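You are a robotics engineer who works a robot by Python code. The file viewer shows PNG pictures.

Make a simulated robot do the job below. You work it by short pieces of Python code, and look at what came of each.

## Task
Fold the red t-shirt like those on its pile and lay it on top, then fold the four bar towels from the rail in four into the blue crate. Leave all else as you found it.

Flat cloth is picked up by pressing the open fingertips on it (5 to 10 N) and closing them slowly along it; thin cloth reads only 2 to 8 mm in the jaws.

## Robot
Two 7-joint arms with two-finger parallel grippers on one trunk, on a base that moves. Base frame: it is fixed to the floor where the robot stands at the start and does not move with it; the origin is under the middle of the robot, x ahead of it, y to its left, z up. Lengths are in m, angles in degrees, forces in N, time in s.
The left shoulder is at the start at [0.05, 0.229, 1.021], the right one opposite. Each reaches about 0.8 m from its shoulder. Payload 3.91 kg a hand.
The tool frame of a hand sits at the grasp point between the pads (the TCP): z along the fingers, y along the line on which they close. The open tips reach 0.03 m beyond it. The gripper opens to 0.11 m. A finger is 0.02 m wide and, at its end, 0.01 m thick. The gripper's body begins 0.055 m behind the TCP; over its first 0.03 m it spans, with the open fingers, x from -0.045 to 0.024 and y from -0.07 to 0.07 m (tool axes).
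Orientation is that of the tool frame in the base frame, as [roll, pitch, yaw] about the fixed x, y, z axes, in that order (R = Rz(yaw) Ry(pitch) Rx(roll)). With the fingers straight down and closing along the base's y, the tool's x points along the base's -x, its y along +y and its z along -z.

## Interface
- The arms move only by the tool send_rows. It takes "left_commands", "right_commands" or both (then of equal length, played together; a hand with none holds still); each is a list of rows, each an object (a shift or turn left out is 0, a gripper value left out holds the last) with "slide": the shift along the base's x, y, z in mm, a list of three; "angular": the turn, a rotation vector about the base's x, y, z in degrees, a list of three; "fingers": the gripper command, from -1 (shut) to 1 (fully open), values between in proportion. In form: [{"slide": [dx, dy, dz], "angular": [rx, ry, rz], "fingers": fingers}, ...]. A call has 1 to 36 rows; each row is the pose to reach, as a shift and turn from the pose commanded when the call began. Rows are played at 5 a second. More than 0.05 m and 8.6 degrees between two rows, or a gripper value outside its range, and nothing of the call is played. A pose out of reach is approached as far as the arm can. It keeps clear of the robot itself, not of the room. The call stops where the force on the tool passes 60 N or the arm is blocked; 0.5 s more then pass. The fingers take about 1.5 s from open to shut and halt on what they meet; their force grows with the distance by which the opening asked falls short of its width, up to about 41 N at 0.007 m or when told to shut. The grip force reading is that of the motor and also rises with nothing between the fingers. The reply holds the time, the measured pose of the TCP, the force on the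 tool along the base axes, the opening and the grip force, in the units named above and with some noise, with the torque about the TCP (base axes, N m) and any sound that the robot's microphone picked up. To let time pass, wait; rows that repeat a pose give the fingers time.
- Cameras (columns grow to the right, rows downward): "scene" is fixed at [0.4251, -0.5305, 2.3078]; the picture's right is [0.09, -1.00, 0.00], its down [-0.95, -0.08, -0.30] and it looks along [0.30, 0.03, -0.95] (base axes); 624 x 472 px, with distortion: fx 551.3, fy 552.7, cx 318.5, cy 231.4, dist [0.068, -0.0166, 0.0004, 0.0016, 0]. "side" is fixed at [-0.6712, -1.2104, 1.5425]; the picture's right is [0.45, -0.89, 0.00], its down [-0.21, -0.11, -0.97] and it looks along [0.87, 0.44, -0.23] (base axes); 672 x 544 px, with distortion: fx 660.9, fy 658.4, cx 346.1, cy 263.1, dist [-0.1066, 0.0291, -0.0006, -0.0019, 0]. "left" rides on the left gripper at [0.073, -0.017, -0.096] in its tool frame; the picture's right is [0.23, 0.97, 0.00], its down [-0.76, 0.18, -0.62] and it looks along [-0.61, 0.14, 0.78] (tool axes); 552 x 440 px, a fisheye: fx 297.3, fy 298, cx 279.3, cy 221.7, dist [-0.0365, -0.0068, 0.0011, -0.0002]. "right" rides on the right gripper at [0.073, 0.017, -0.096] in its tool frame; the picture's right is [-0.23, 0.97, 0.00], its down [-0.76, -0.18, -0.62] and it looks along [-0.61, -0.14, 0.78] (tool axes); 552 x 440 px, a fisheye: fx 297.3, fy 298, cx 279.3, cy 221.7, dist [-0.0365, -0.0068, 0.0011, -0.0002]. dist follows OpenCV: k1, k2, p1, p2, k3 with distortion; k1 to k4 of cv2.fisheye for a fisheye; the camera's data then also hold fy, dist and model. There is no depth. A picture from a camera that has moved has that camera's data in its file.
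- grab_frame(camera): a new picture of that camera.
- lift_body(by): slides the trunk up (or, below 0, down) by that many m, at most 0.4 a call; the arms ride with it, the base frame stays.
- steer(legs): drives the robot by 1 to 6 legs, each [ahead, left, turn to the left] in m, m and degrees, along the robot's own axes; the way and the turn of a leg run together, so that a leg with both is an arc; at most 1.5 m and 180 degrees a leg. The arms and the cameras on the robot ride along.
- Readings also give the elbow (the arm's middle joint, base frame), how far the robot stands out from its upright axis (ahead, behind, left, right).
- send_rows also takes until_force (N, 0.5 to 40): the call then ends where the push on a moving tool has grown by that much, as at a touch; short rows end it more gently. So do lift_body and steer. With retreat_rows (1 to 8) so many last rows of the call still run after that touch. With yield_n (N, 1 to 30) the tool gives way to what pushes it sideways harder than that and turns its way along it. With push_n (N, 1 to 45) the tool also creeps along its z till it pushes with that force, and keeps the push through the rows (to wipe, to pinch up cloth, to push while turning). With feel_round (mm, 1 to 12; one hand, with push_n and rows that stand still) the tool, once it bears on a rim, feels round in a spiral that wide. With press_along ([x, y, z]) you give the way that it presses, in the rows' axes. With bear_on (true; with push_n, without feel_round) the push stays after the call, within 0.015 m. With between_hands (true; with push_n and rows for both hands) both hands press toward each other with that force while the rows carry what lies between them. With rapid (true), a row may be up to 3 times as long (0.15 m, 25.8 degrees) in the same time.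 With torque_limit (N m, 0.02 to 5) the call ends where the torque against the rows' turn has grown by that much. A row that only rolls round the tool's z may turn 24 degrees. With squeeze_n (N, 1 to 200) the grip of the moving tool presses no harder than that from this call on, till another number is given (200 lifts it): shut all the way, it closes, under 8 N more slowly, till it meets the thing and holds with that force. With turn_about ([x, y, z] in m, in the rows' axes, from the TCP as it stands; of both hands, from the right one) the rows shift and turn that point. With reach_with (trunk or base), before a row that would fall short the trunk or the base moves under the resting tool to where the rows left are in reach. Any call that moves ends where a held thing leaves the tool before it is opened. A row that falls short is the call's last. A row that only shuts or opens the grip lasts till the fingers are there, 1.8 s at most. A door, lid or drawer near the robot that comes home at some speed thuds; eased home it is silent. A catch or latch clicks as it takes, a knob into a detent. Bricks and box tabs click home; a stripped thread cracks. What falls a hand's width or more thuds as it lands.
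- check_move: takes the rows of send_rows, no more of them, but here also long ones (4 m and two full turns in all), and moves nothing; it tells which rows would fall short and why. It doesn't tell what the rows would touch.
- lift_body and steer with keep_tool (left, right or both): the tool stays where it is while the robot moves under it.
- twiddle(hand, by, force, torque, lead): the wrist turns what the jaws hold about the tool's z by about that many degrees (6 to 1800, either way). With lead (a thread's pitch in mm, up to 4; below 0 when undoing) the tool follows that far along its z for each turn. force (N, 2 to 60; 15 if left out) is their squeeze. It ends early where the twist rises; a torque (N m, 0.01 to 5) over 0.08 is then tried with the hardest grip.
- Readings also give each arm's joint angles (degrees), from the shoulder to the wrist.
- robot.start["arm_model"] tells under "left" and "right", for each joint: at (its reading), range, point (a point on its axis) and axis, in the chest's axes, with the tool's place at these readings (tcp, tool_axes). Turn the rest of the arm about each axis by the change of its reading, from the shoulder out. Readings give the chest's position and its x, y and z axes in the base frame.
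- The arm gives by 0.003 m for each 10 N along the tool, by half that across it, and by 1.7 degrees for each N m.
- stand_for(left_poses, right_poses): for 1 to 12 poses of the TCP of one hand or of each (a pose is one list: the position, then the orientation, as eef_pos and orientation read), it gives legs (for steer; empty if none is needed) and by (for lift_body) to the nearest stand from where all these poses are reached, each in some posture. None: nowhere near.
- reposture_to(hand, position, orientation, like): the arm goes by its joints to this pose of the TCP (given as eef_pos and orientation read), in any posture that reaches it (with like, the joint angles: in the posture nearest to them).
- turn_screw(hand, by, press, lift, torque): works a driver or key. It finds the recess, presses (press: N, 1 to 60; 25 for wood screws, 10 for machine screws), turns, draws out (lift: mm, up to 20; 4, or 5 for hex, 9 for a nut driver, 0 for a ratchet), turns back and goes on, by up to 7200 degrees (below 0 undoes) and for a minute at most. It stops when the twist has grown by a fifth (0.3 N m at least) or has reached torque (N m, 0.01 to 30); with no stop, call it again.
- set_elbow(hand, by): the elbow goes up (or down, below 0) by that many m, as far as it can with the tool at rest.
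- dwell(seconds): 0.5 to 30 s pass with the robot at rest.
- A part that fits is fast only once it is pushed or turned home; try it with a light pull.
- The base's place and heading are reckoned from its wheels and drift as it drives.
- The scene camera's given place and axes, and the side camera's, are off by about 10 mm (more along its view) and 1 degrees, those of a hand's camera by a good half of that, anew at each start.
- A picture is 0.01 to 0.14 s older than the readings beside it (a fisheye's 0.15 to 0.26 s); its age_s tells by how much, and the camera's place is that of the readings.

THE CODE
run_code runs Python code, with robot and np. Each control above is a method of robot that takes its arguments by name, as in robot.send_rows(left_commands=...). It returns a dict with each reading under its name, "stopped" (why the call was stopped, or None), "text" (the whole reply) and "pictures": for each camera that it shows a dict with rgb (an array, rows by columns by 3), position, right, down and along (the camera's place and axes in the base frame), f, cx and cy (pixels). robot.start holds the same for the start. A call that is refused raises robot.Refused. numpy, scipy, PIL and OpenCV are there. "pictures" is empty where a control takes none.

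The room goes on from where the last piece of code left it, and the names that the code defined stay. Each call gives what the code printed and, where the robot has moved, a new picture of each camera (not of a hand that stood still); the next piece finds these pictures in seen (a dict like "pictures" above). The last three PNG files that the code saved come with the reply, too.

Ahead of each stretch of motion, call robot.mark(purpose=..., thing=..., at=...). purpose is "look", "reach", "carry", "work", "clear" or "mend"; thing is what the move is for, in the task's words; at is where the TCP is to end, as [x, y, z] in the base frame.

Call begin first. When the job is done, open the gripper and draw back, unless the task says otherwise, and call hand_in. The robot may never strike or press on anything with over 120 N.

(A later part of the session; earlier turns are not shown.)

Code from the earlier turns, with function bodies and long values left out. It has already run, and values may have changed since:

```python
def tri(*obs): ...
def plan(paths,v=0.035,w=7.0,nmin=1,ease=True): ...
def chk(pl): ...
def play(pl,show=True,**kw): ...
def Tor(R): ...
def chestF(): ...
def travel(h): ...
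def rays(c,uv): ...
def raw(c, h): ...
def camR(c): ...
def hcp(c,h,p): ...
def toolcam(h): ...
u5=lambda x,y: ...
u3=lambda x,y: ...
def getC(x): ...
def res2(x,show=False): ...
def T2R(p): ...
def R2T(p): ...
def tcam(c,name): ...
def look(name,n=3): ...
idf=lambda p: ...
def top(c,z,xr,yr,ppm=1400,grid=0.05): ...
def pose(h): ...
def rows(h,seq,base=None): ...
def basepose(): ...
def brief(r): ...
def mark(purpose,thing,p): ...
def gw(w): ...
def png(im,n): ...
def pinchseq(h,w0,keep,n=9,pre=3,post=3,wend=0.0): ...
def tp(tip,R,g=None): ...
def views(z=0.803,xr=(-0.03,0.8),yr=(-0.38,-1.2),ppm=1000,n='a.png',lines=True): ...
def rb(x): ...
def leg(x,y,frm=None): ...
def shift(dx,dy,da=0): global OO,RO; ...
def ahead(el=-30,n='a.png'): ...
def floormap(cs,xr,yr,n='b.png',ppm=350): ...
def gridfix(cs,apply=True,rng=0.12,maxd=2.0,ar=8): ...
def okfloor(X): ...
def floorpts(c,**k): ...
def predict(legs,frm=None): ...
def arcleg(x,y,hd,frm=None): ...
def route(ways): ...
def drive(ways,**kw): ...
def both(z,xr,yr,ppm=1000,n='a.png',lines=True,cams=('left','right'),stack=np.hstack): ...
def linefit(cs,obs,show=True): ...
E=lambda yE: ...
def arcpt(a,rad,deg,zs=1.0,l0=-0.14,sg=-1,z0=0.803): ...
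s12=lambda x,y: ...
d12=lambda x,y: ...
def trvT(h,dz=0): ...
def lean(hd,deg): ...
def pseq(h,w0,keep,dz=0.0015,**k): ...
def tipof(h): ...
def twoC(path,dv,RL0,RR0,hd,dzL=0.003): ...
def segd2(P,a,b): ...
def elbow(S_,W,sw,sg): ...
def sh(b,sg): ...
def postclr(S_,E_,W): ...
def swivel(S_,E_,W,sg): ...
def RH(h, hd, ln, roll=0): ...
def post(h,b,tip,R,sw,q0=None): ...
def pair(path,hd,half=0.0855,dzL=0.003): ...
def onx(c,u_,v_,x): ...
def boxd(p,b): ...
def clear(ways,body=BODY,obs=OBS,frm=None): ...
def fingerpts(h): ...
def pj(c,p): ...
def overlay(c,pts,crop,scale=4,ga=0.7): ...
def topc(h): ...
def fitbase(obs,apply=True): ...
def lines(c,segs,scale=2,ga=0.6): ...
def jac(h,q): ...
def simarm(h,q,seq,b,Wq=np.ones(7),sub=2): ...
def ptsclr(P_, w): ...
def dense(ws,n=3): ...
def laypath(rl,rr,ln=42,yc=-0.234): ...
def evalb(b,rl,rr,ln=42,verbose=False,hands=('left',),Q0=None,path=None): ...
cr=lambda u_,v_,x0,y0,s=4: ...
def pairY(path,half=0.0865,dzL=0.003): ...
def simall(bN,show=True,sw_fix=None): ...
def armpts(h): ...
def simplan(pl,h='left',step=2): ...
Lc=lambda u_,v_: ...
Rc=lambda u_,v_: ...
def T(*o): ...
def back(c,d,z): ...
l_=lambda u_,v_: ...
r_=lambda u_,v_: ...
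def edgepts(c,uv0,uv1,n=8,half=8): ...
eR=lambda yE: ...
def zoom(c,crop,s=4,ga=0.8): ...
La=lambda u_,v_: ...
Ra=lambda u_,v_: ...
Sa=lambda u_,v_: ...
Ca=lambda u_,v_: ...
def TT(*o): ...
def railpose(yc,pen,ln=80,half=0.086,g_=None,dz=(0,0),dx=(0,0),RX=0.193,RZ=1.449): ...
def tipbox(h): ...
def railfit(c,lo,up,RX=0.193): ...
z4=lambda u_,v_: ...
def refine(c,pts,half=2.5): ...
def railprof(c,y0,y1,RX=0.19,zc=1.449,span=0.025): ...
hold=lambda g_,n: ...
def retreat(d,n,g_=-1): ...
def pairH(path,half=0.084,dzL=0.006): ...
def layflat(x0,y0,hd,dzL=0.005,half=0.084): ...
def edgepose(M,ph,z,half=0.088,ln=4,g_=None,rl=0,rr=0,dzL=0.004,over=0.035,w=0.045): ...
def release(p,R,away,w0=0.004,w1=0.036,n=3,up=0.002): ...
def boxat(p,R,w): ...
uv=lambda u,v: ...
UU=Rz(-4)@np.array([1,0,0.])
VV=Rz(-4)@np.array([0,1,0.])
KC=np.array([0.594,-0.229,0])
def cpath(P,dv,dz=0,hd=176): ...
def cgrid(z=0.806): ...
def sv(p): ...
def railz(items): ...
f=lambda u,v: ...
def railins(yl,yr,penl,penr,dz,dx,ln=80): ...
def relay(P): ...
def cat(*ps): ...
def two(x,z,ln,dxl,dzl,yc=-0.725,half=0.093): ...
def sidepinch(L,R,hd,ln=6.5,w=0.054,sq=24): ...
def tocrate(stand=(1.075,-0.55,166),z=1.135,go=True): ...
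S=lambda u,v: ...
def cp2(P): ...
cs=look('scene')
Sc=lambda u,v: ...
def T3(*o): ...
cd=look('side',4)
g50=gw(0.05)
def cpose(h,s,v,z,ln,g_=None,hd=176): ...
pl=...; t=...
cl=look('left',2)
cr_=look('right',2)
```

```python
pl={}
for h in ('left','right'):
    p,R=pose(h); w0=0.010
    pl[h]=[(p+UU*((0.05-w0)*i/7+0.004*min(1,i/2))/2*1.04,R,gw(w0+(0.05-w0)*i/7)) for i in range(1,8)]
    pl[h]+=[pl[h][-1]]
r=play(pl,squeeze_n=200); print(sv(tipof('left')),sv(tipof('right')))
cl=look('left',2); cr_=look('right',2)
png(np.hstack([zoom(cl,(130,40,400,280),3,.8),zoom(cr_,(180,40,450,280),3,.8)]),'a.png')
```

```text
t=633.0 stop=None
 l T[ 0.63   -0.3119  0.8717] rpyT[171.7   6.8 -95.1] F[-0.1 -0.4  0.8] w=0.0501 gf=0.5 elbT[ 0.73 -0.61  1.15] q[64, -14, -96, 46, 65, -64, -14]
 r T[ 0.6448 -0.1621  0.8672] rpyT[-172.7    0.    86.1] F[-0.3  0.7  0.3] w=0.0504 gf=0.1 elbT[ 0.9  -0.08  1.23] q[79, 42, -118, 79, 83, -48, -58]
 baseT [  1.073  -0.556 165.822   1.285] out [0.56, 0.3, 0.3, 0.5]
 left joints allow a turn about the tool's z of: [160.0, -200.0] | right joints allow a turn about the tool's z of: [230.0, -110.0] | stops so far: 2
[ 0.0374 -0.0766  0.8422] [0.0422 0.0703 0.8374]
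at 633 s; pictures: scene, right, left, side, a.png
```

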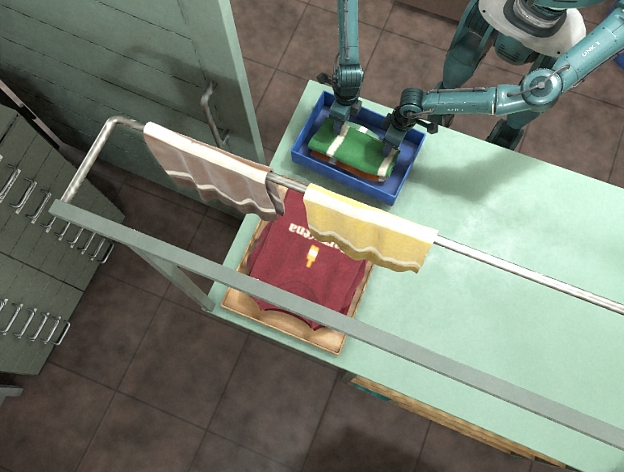

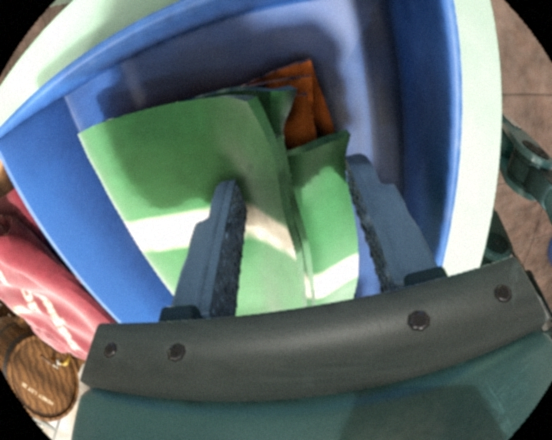

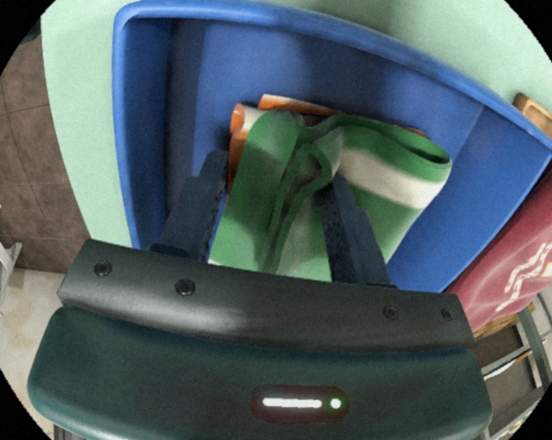

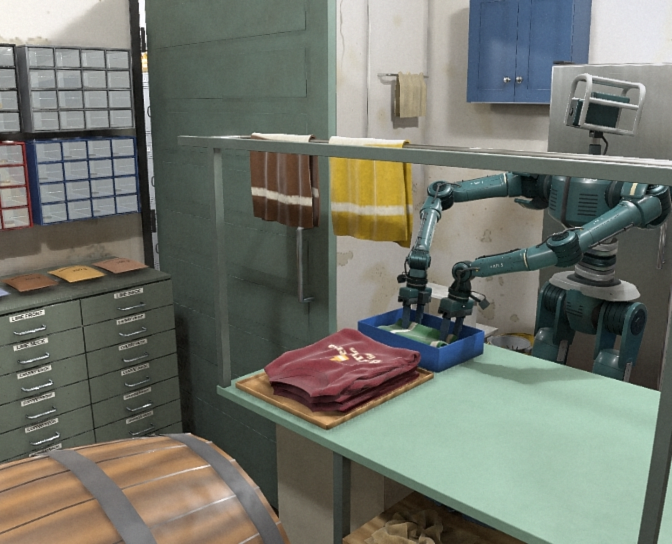

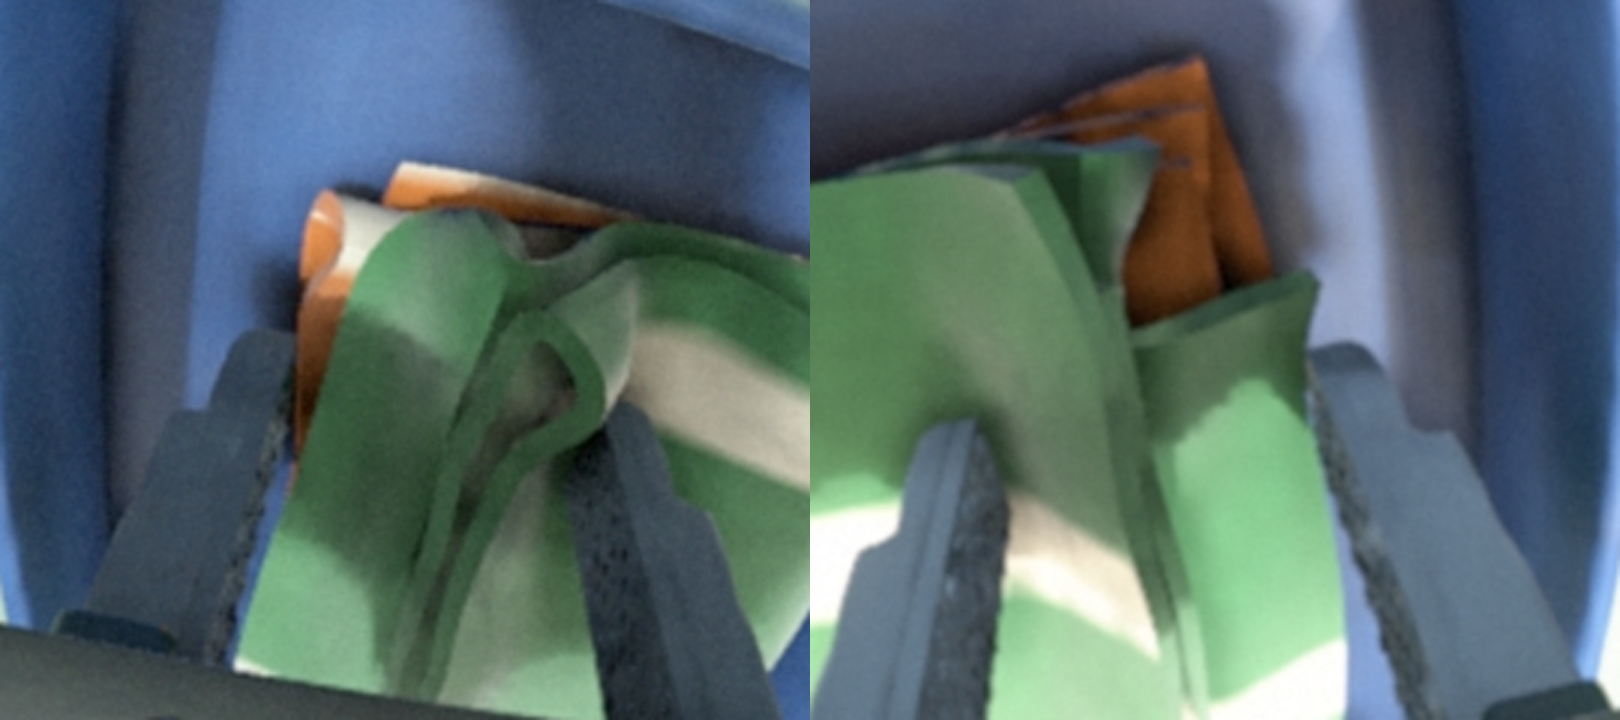

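```python
pl={}
for h in ('left','right'):
    p,R=pose(h); w0=0.05; pl[h]=[(p+[0,0,0.007],R,None),(p+[0,0,0.0135],R,None)]
    pl[h]+=[(p+[0,0,0.0135]-UU*0.017*i/7,R,gw(w0*(1-i/7))) for i in range(1,8)]
    pl[h]+=[pl[h][-1]]*3
r=play(pl,squeeze_n=24); print(sv(tipof('left')),sv(tipof('right')))
cl=look('left',2); cr_=look('right',2)
png(np.hstack([zoom(cl,(130,40,400,280),3,.8),zoom(cr_,(180,40,450,280),3,.8)]),'a.png')
```

```text
t=636.1 stop=None
 l T[ 0.6132 -0.3114  0.8859] rpyT[172.2   6.9 -95. ] F[ 0.6 -0.1  0.7] w=0.0105 gf=22.2 elbT[ 0.73 -0.61  1.16] q[65, -14, -94, 43, 66, -65, -18]
 r T[ 0.6279 -0.161   0.8798] rpyT[-173.2    0.4   86.1] F[ 0.8  0.7 -0.3] w=0.0048 gf=25.6 elbT[ 0.89 -0.08  1.23] q[80, 40, -117, 75, 88, -50, -61]
 baseT [  1.073  -0.555 165.822   1.285] out [0.58, 0.3, 0.3, 0.49]
 left joints allow a turn about the tool's z of: [150.0, -200.0] | right joints allow a turn about the tool's z of: [230.0, -110.0] | stops so far: 2
[ 0.0209 -0.0772  0.8564] [0.0255 0.07   0.85  ]
at 636 s; pictures: scene, right, left, side, a.png
```

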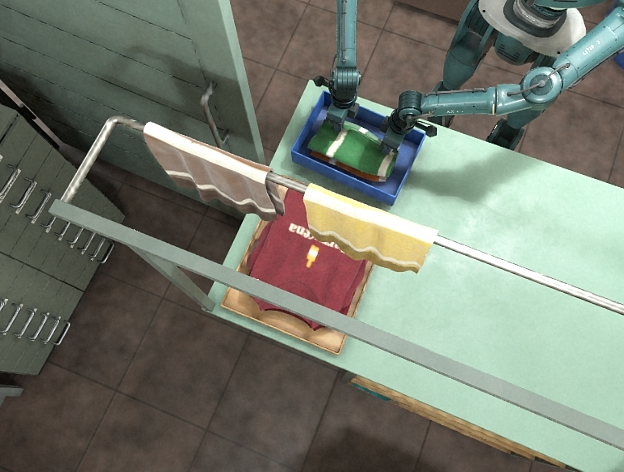

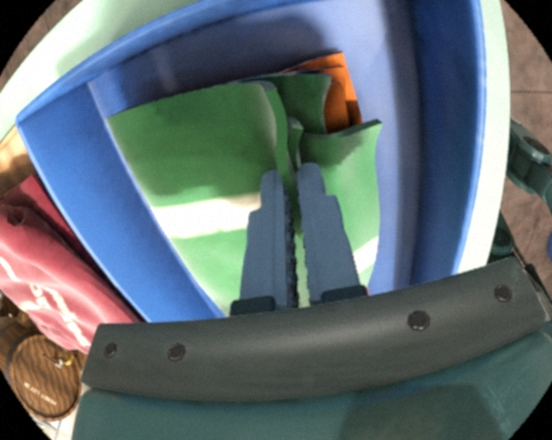

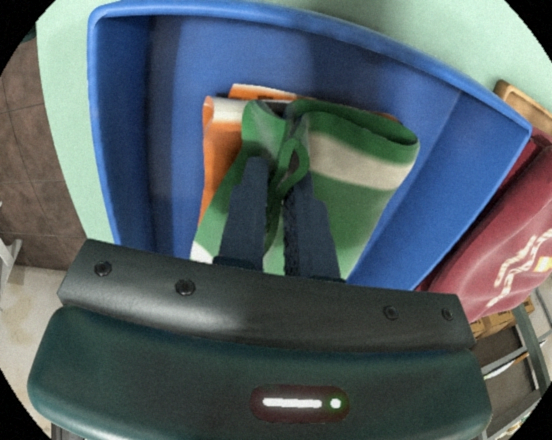

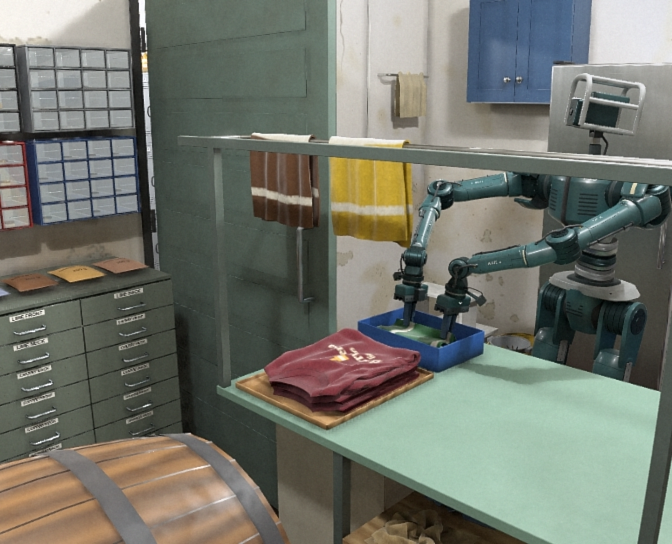

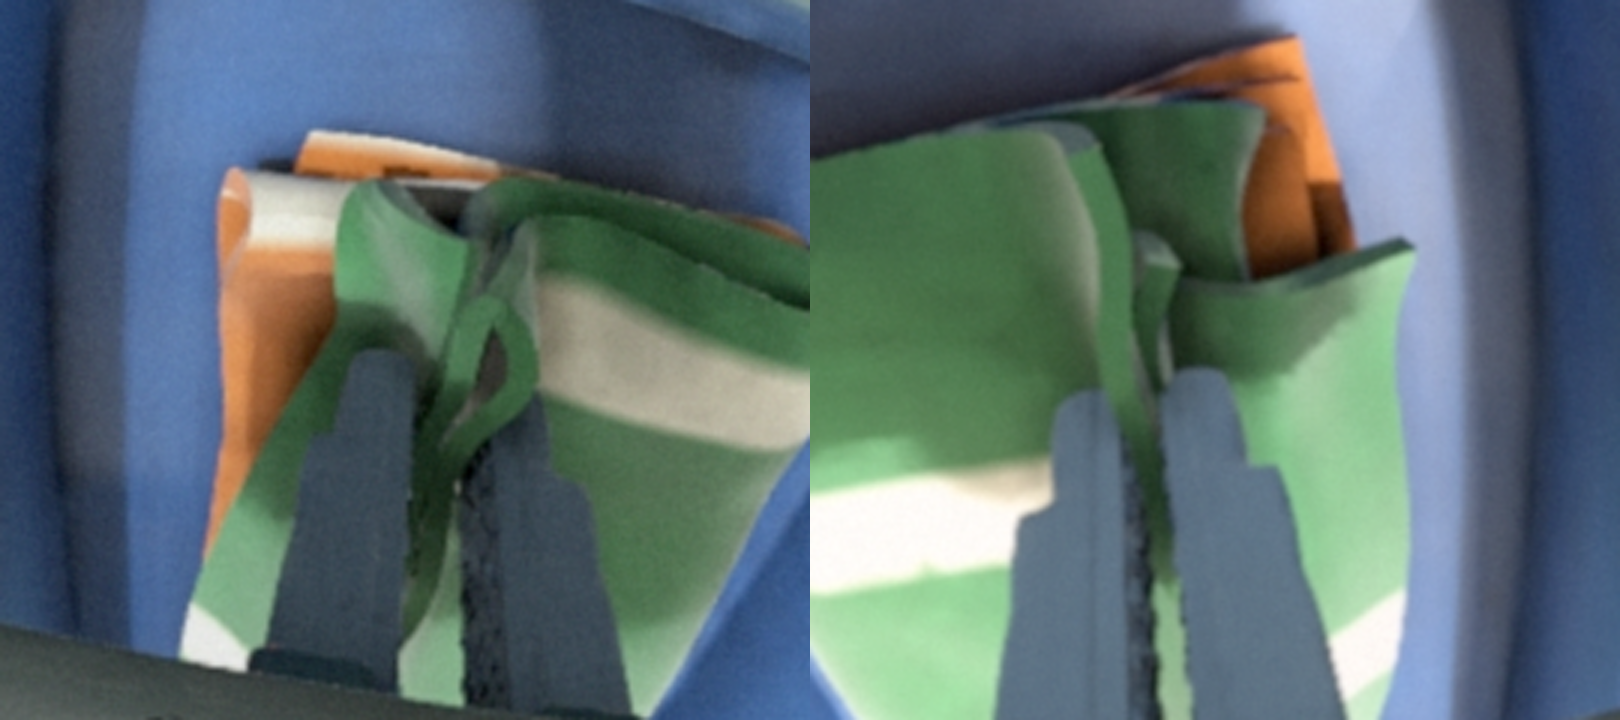

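```python
pl=plan({'left':[tp(KC+UU*0.005+VV*-0.078+[0,0,0.905],RH('left',176,12,-5))],'right':[cpose('right',0.006,0.07,0.90,12)]},v=0.014)
t=chk(pl); print(t)
if t.startswith('every'): r=play(pl)
cl=look('left',2); cr_=look('right',2); cd=look('side',3)
png(np.hstack([zoom(cl,(130,40,400,280),3,.8),zoom(cr_,(180,40,450,280),3,.8)]),'a.png'); png(zoom(cd,(350,285,490,375),8,0.7),'b.png')
```

```text
every row is in reach
t=637.5 stop=None
 l T[ 0.5997 -0.3102  0.9338] rpyT[168.    4.9 -95.2] F[ 0.6 -0.3 -0.1] w=0.0102 gf=22.2 elbT[ 0.72 -0.61  1.19] q[72, -13, -96, 49, 67, -69, -13]
 r T[ 0.611  -0.1603  0.9303] rpyT[-167.6   -0.2   85.8] F[ 0.5  0.5 -0.8] w=0.0045 gf=25.5 elbT[ 0.9  -0.07  1.26] q[87, 43, -117, 82, 84, -50, -56]
 baseT [  1.073  -0.556 165.822   1.285] out [0.59, 0.3, 0.3, 0.5]
 left joints allow a turn about the tool's z of: [160.0, -200.0] | right joints allow a turn about the tool's z of: [230.0, -110.0] | stops so far: 2
at 638 s; pictures: scene, right, left, side, a.png, b.png
```

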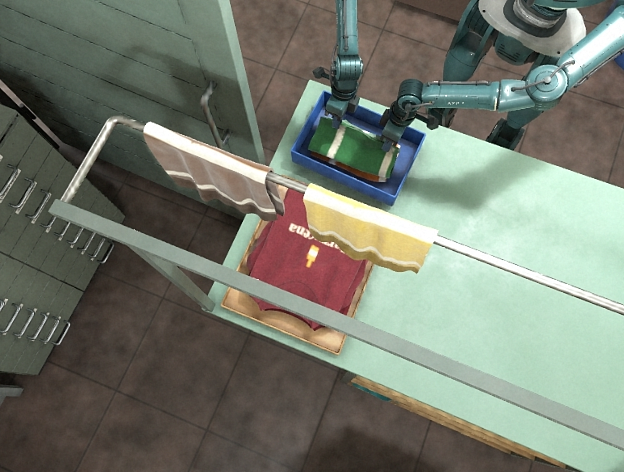

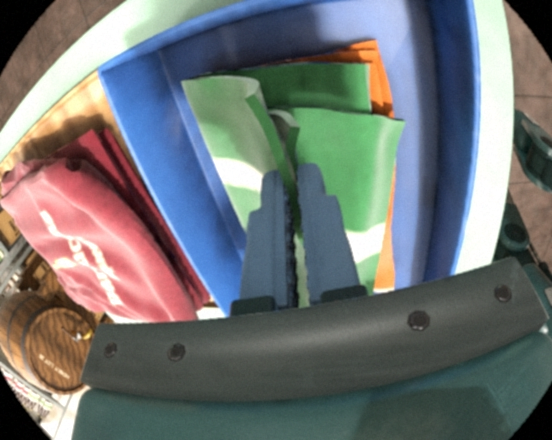

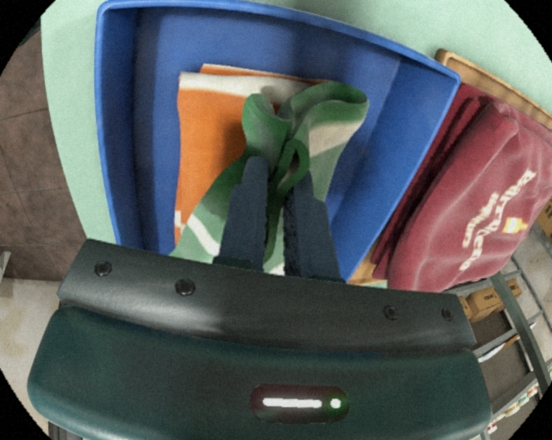

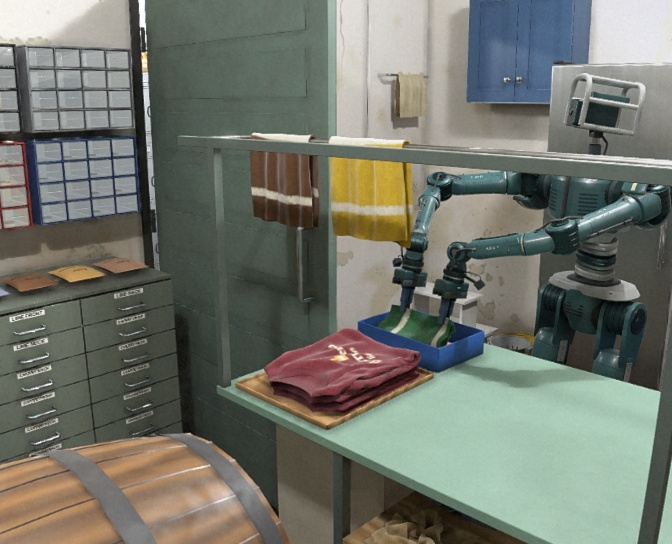

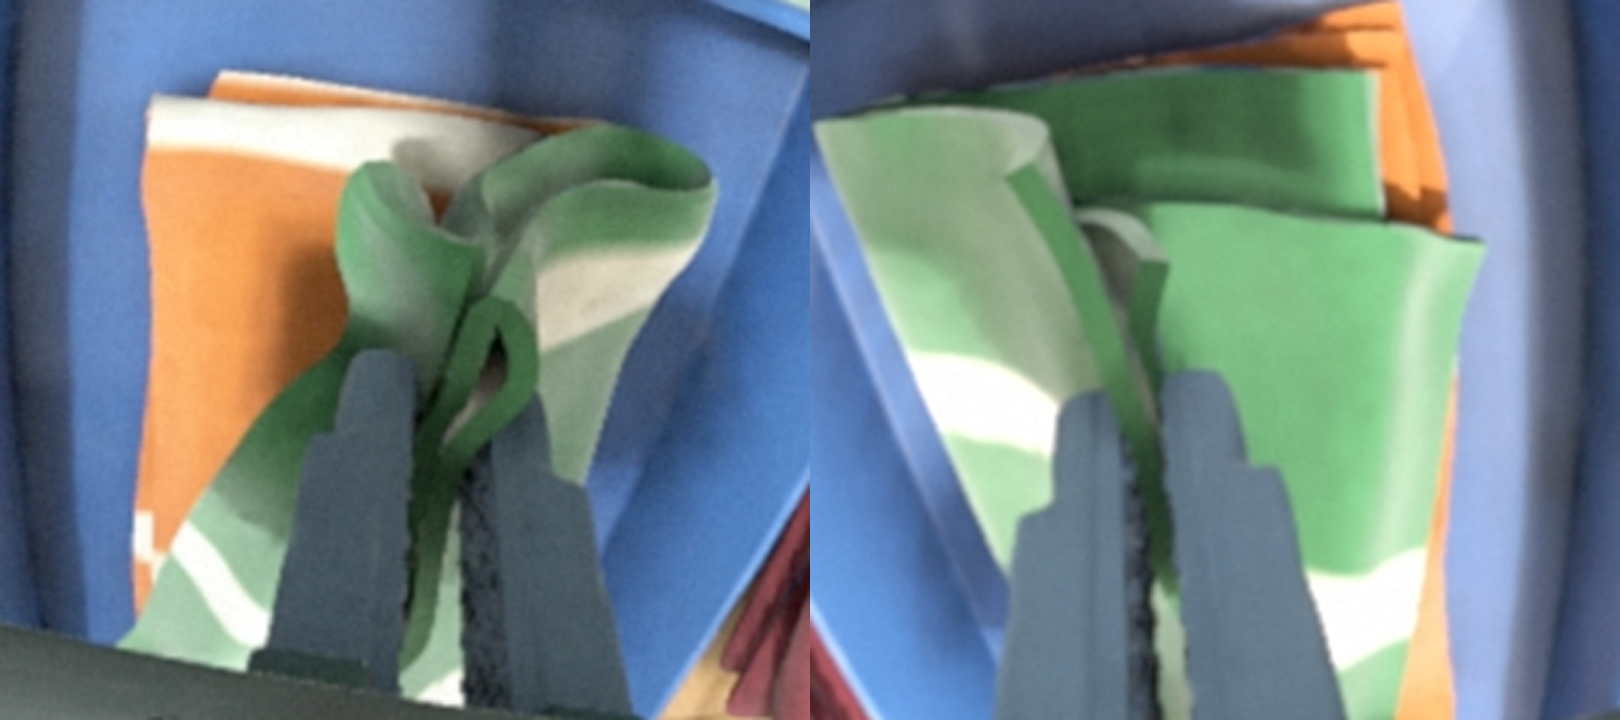

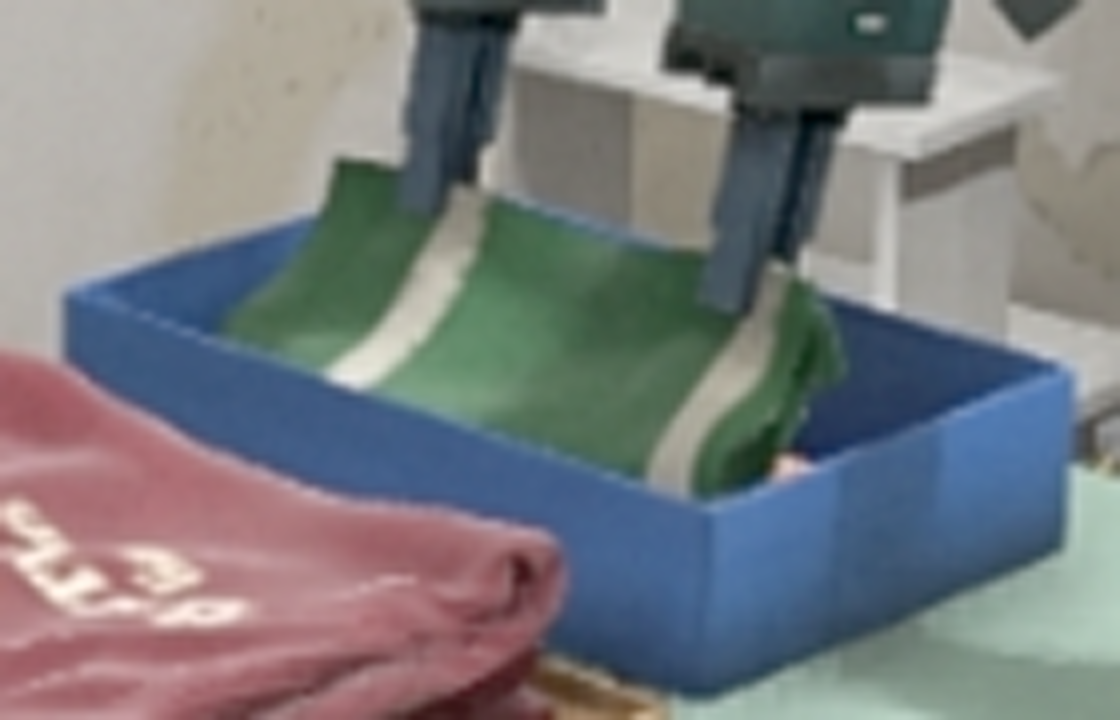

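```python
pl=plan({'left':[tp(KC+UU*0.024+VV*-0.0775+[0,0,0.8555],RH('left',176,8,-6))],'right':[cpose('right',0.022,0.07,0.862,8)]},v=0.016)
r=play(pl,show=False)
p,R=pose('left')
r=play({'left':[(p+UU*0.002,R,gw(0.02)),(p+UU*0.004,R,gw(0.026)),(p+UU*0.004+[0,0,0.006],R,gw(0.026)),(p+UU*0.004+[0,0,0.012],R,gw(0.026))]},squeeze_n=200)
cl=look('left',3); cd=look('side',3)
png(zoom(cl,(170,60,400,280),4,.8),'a.png'); png(zoom(cd,(400,295,490,365),10,0.7),'b.png')
```

```text
t=640.0 stop=None
 l T[ 0.6206 -0.3116  0.8969] rpyT[171.5   6.  -94.8] F[ 0.3 -0.3  0.1] w=0.0261 gf=0.0 elbT[ 0.73 -0.61  1.17] q[67, -13, -95, 47, 66, -67, -14]
 r T[ 0.6252 -0.16    0.8915] rpyT[-171.8    0.    86.3] F[-0.   0.5 -0.6] w=0.0045 gf=26.0 elbT[ 0.89 -0.08  1.24] q[82, 41, -117, 77, 86, -50, -60]
 baseT [  1.073  -0.555 165.822   1.285] out [0.58, 0.3, 0.3, 0.49]
 left joints allow a turn about the tool's z of: [160.0, -200.0] | stops so far: 2
at 640 s; pictures: scene, right, left, side, a.png, b.png
```

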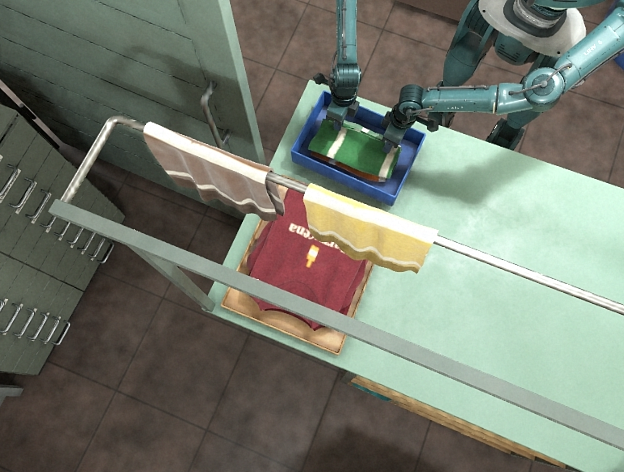

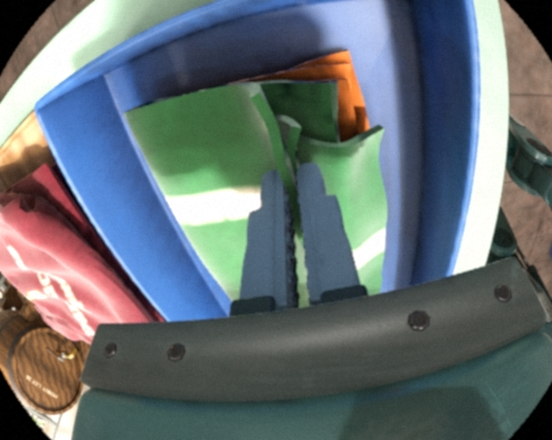

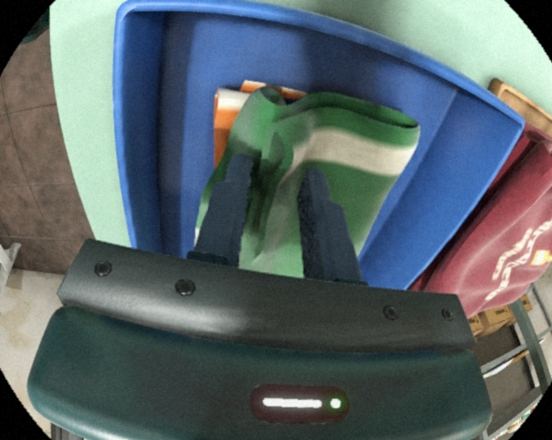

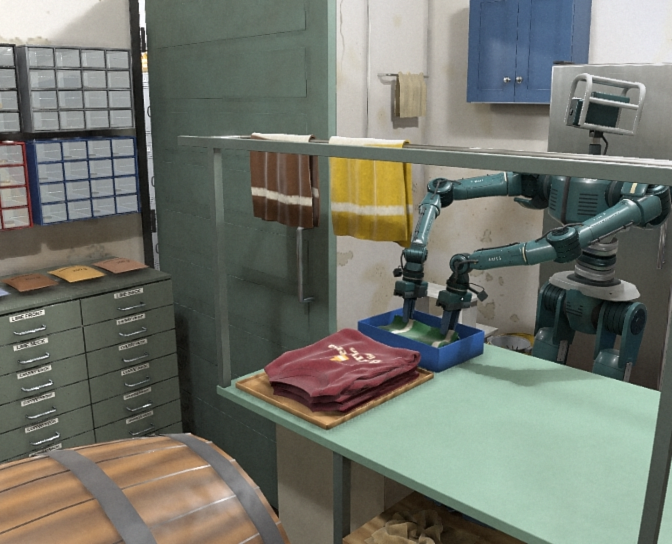

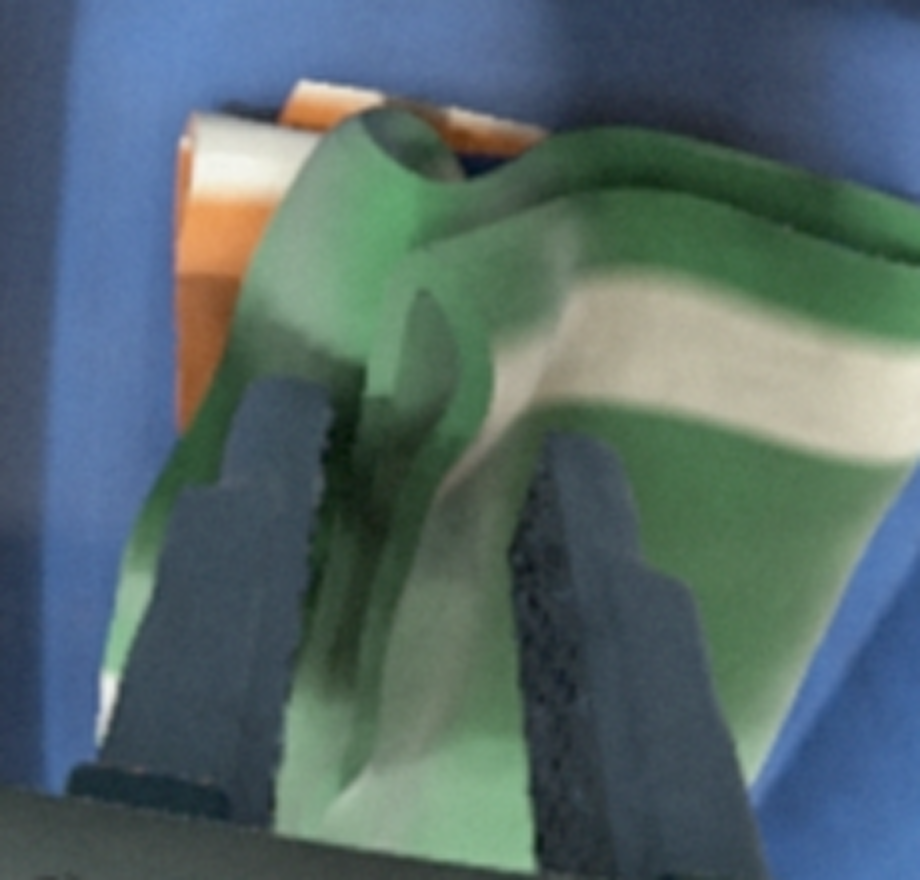

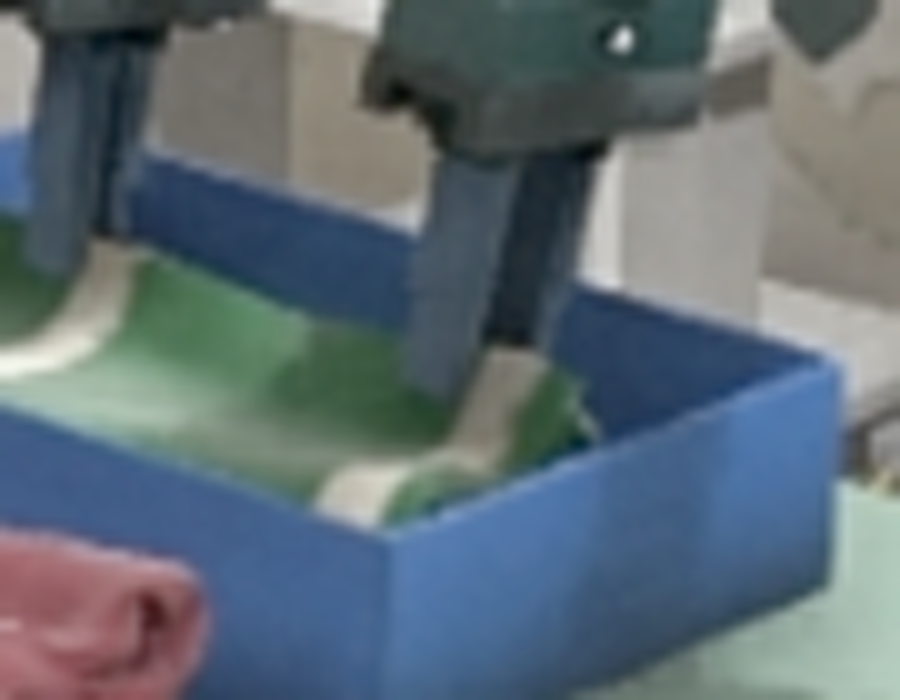

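```python
p,R=pose('left')
seq=[(p+UU*0.001*i-[0,0,0.003*min(1,i/2)],R,gw(0.026*(1-i/4))) for i in range(1,5)]
r=play({'left':seq+[seq[-1]]*3},squeeze_n=24)
cl=look('left',3)
png(zoom(cl,(170,60,400,280),4,.8),'a.png')
```

```text
t=641.7 stop=None
 l T[ 0.6243 -0.3116  0.8939] rpyT[171.6   6.  -94.7] F[ 0.1 -0.3  0.1] w=0.0069 gf=24.0 elbT[ 0.73 -0.61  1.16] q[66, -13, -96, 48, 66, -67, -14]
 r T[ 0.6252 -0.1601  0.8914] rpyT[-171.8    0.    86.3] F[-0.   0.6 -0.7] w=0.0045 gf=24.8 elbT[ 0.89 -0.08  1.24] q[82, 41, -117, 77, 86, -50, -60]
 baseT [  1.073  -0.555 165.822   1.285] out [0.58, 0.3, 0.3, 0.49]
 left joints allow a turn about the tool's z of: [160.0, -200.0] | stops so far: 2
at 642 s; pictures: scene, left, side, a.png
```

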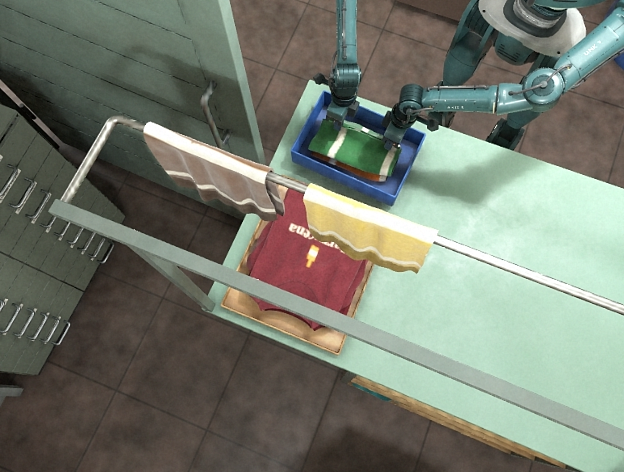

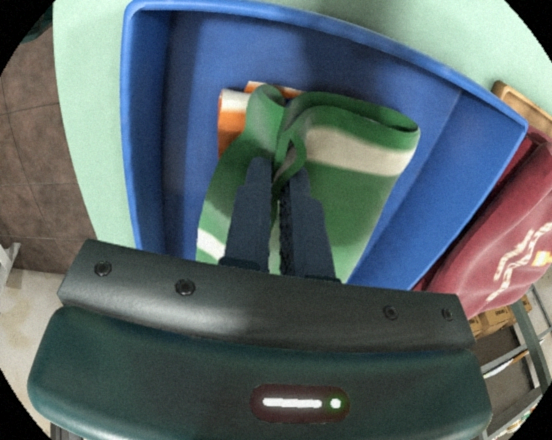

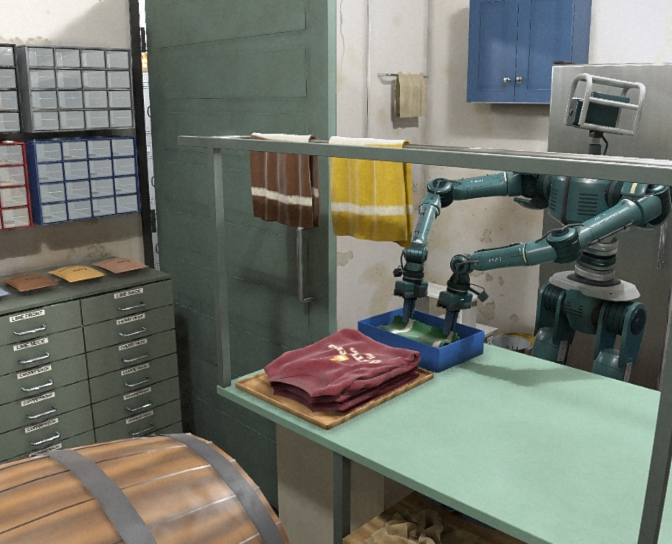

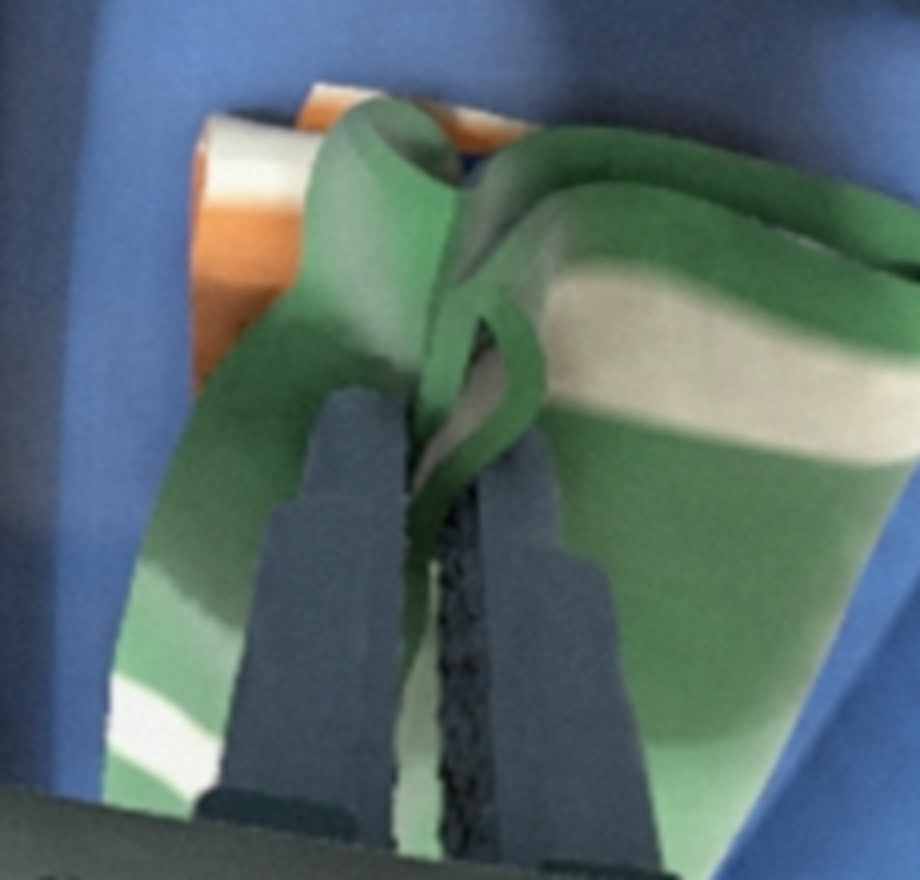

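```python
def pp(sl,sr,z,ln,roll=-4,vl=-0.078,vr=0.07,dz=0.005): return {'left':[tp(KC+UU*sl+VV*vl+[0,0,z+dz],RH('left',176,ln,roll))],'right':[cpose('right',sr,vr,z,ln)]}
pl=plan(cat(pp(0.008,0.004,0.902,12),pp(-0.02,-0.022,0.95,15)),v=0.014)
t=chk(pl); print(t)
if t.startswith('every'): r=play(pl)
cl=look('left',3); cr_=look('right',3); cd=look('side',3)
png(lines(cl,cgrid(0.835),2),'a.png'); png(lines(cr_,cgrid(0.83),2),'b.png');  png(zoom(cd,(350,275,490,375),8,0.7),'c.png')
```

```text
every row is in reach
t=643.8 stop=None
 l T[ 0.5765 -0.3077  0.9839] rpyT[165.3   3.6 -95.2] F[ 0.5 -0.3 -0.6] w=0.0066 gf=23.6 elbT[ 0.71 -0.61  1.22] q[77, -13, -93, 48, 67, -74, -15]
 r T[ 0.5849 -0.1588  0.9785] rpyT[-165.6   -0.1   85.9] F[ 0.4  0.2 -1.2] w=0.0045 gf=24.9 elbT[ 0.89 -0.07  1.28] q[91, 42, -114, 81, 87, -54, -59]
 baseT [  1.073  -0.555 165.822   1.284] out [0.62, 0.3, 0.3, 0.5]
 left joints allow a turn about the tool's z of: [160.0, -200.0] | right joints allow a turn about the tool's z of: [230.0, -110.0] | stops so far: 2
at 644 s; pictures: scene, right, left, side, a.png, b.png, c.png
```

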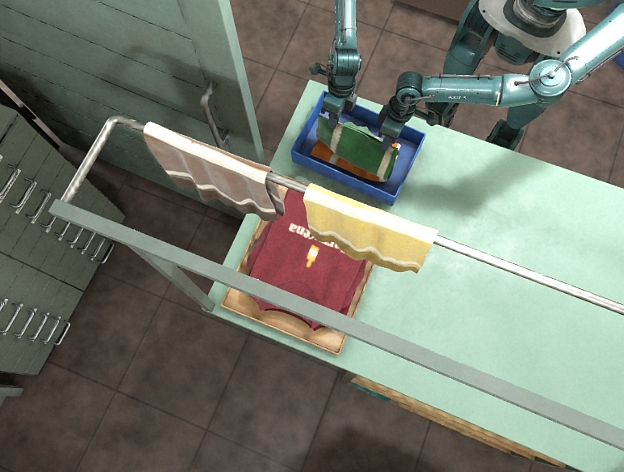

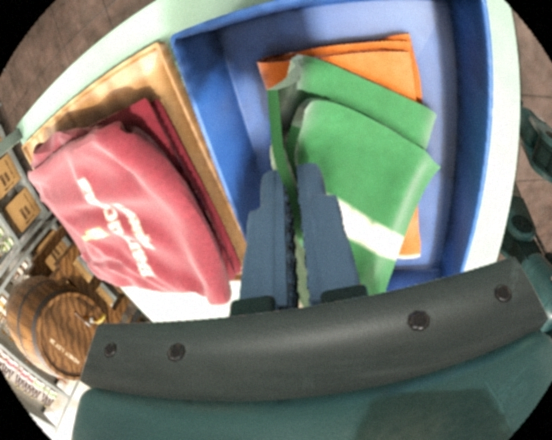

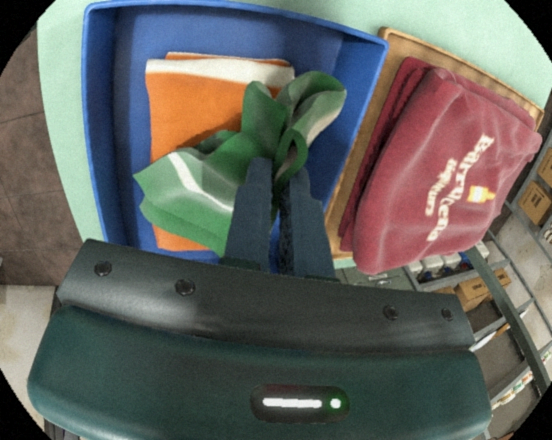

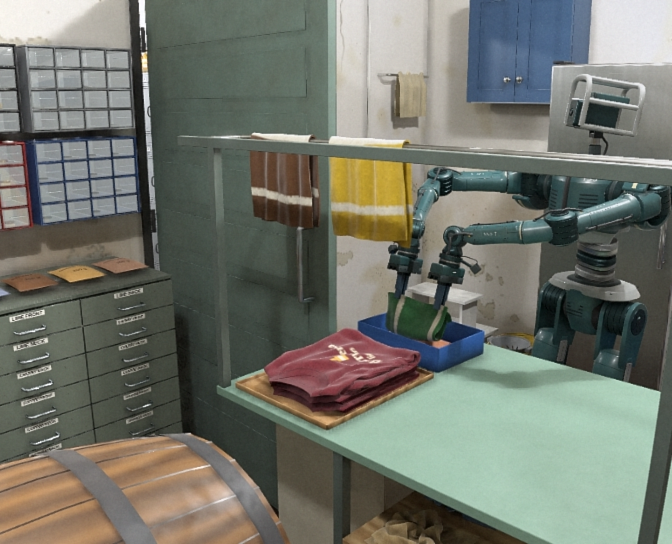

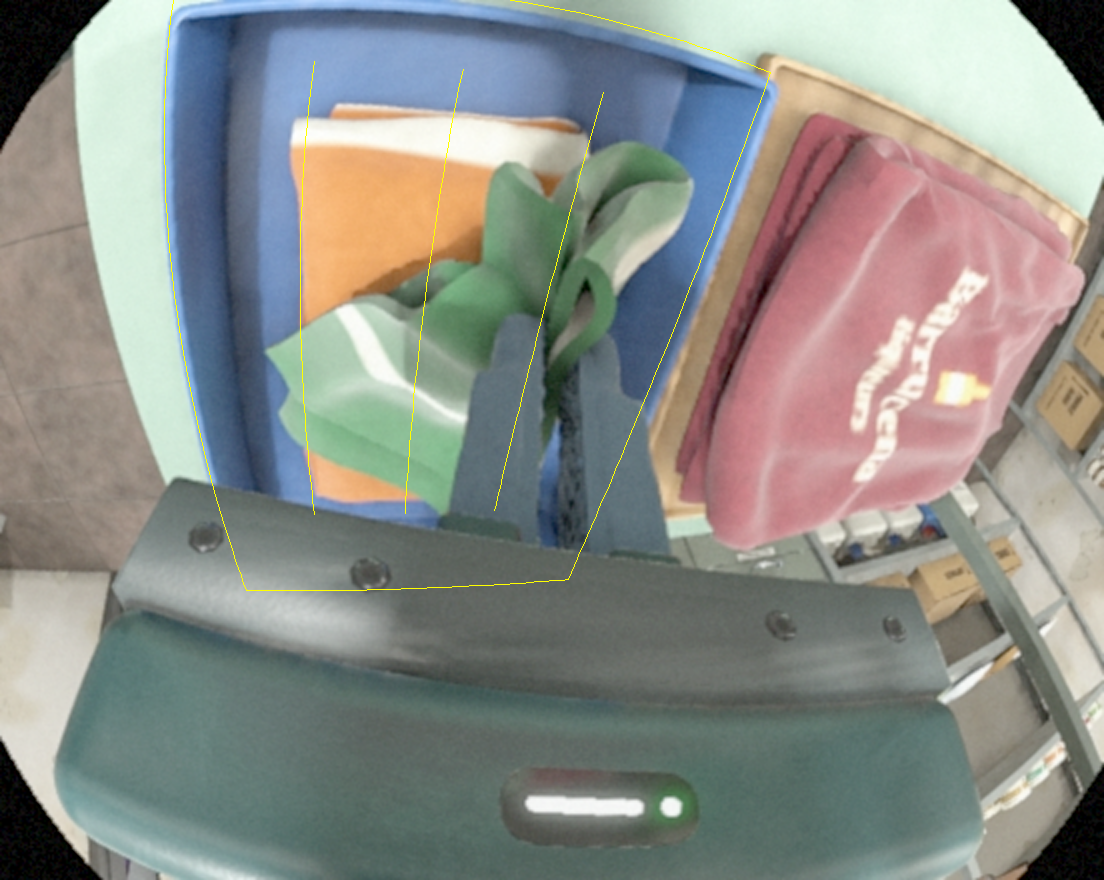

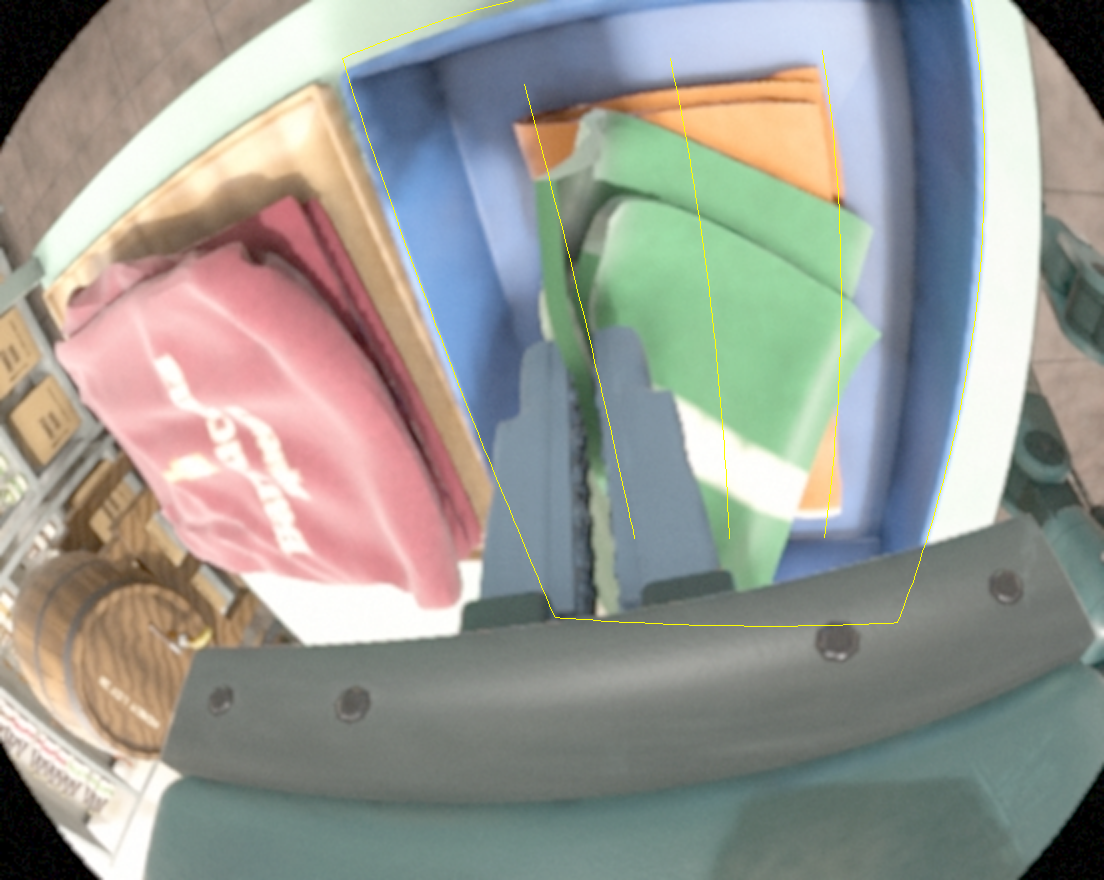

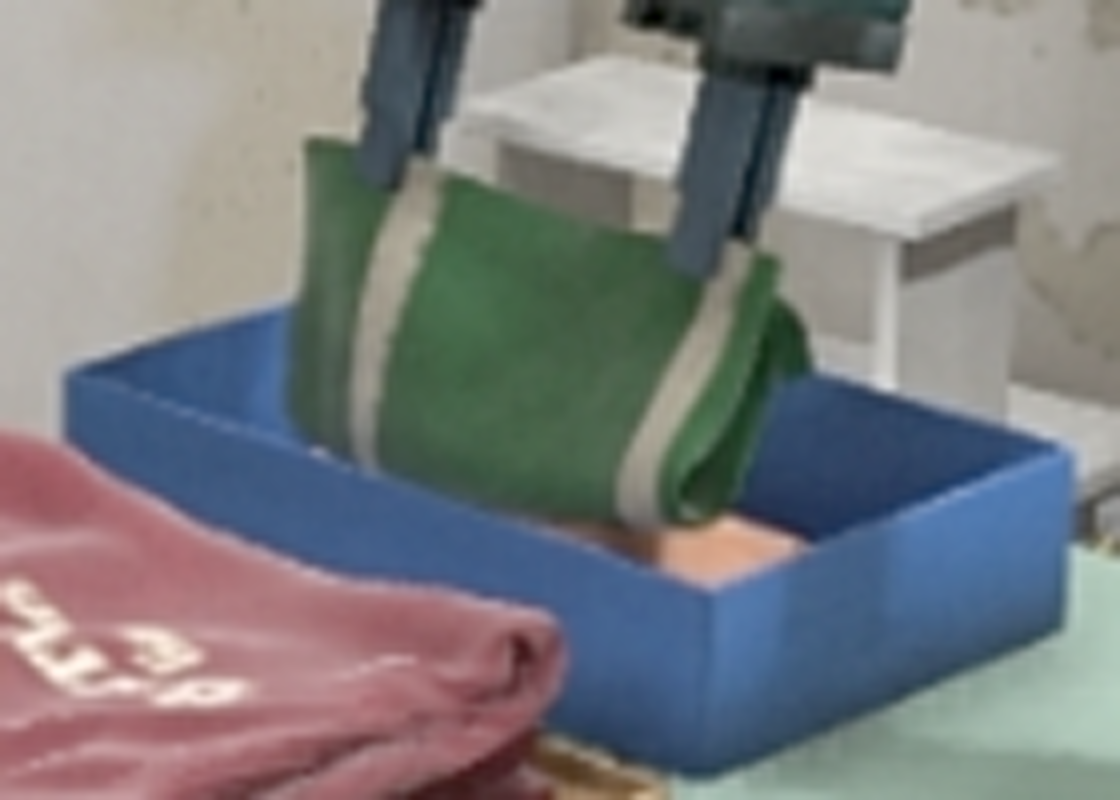

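```python
cl=look('left',8); cs=look('scene',6)
png(zoom(cl,(215,60,365,230),6,.6),'a.png'); png(zoom(cs,(300,90,420,190),8,.6),'b.png')
```

```text
at 644 s; pictures: a.png, b.png
```

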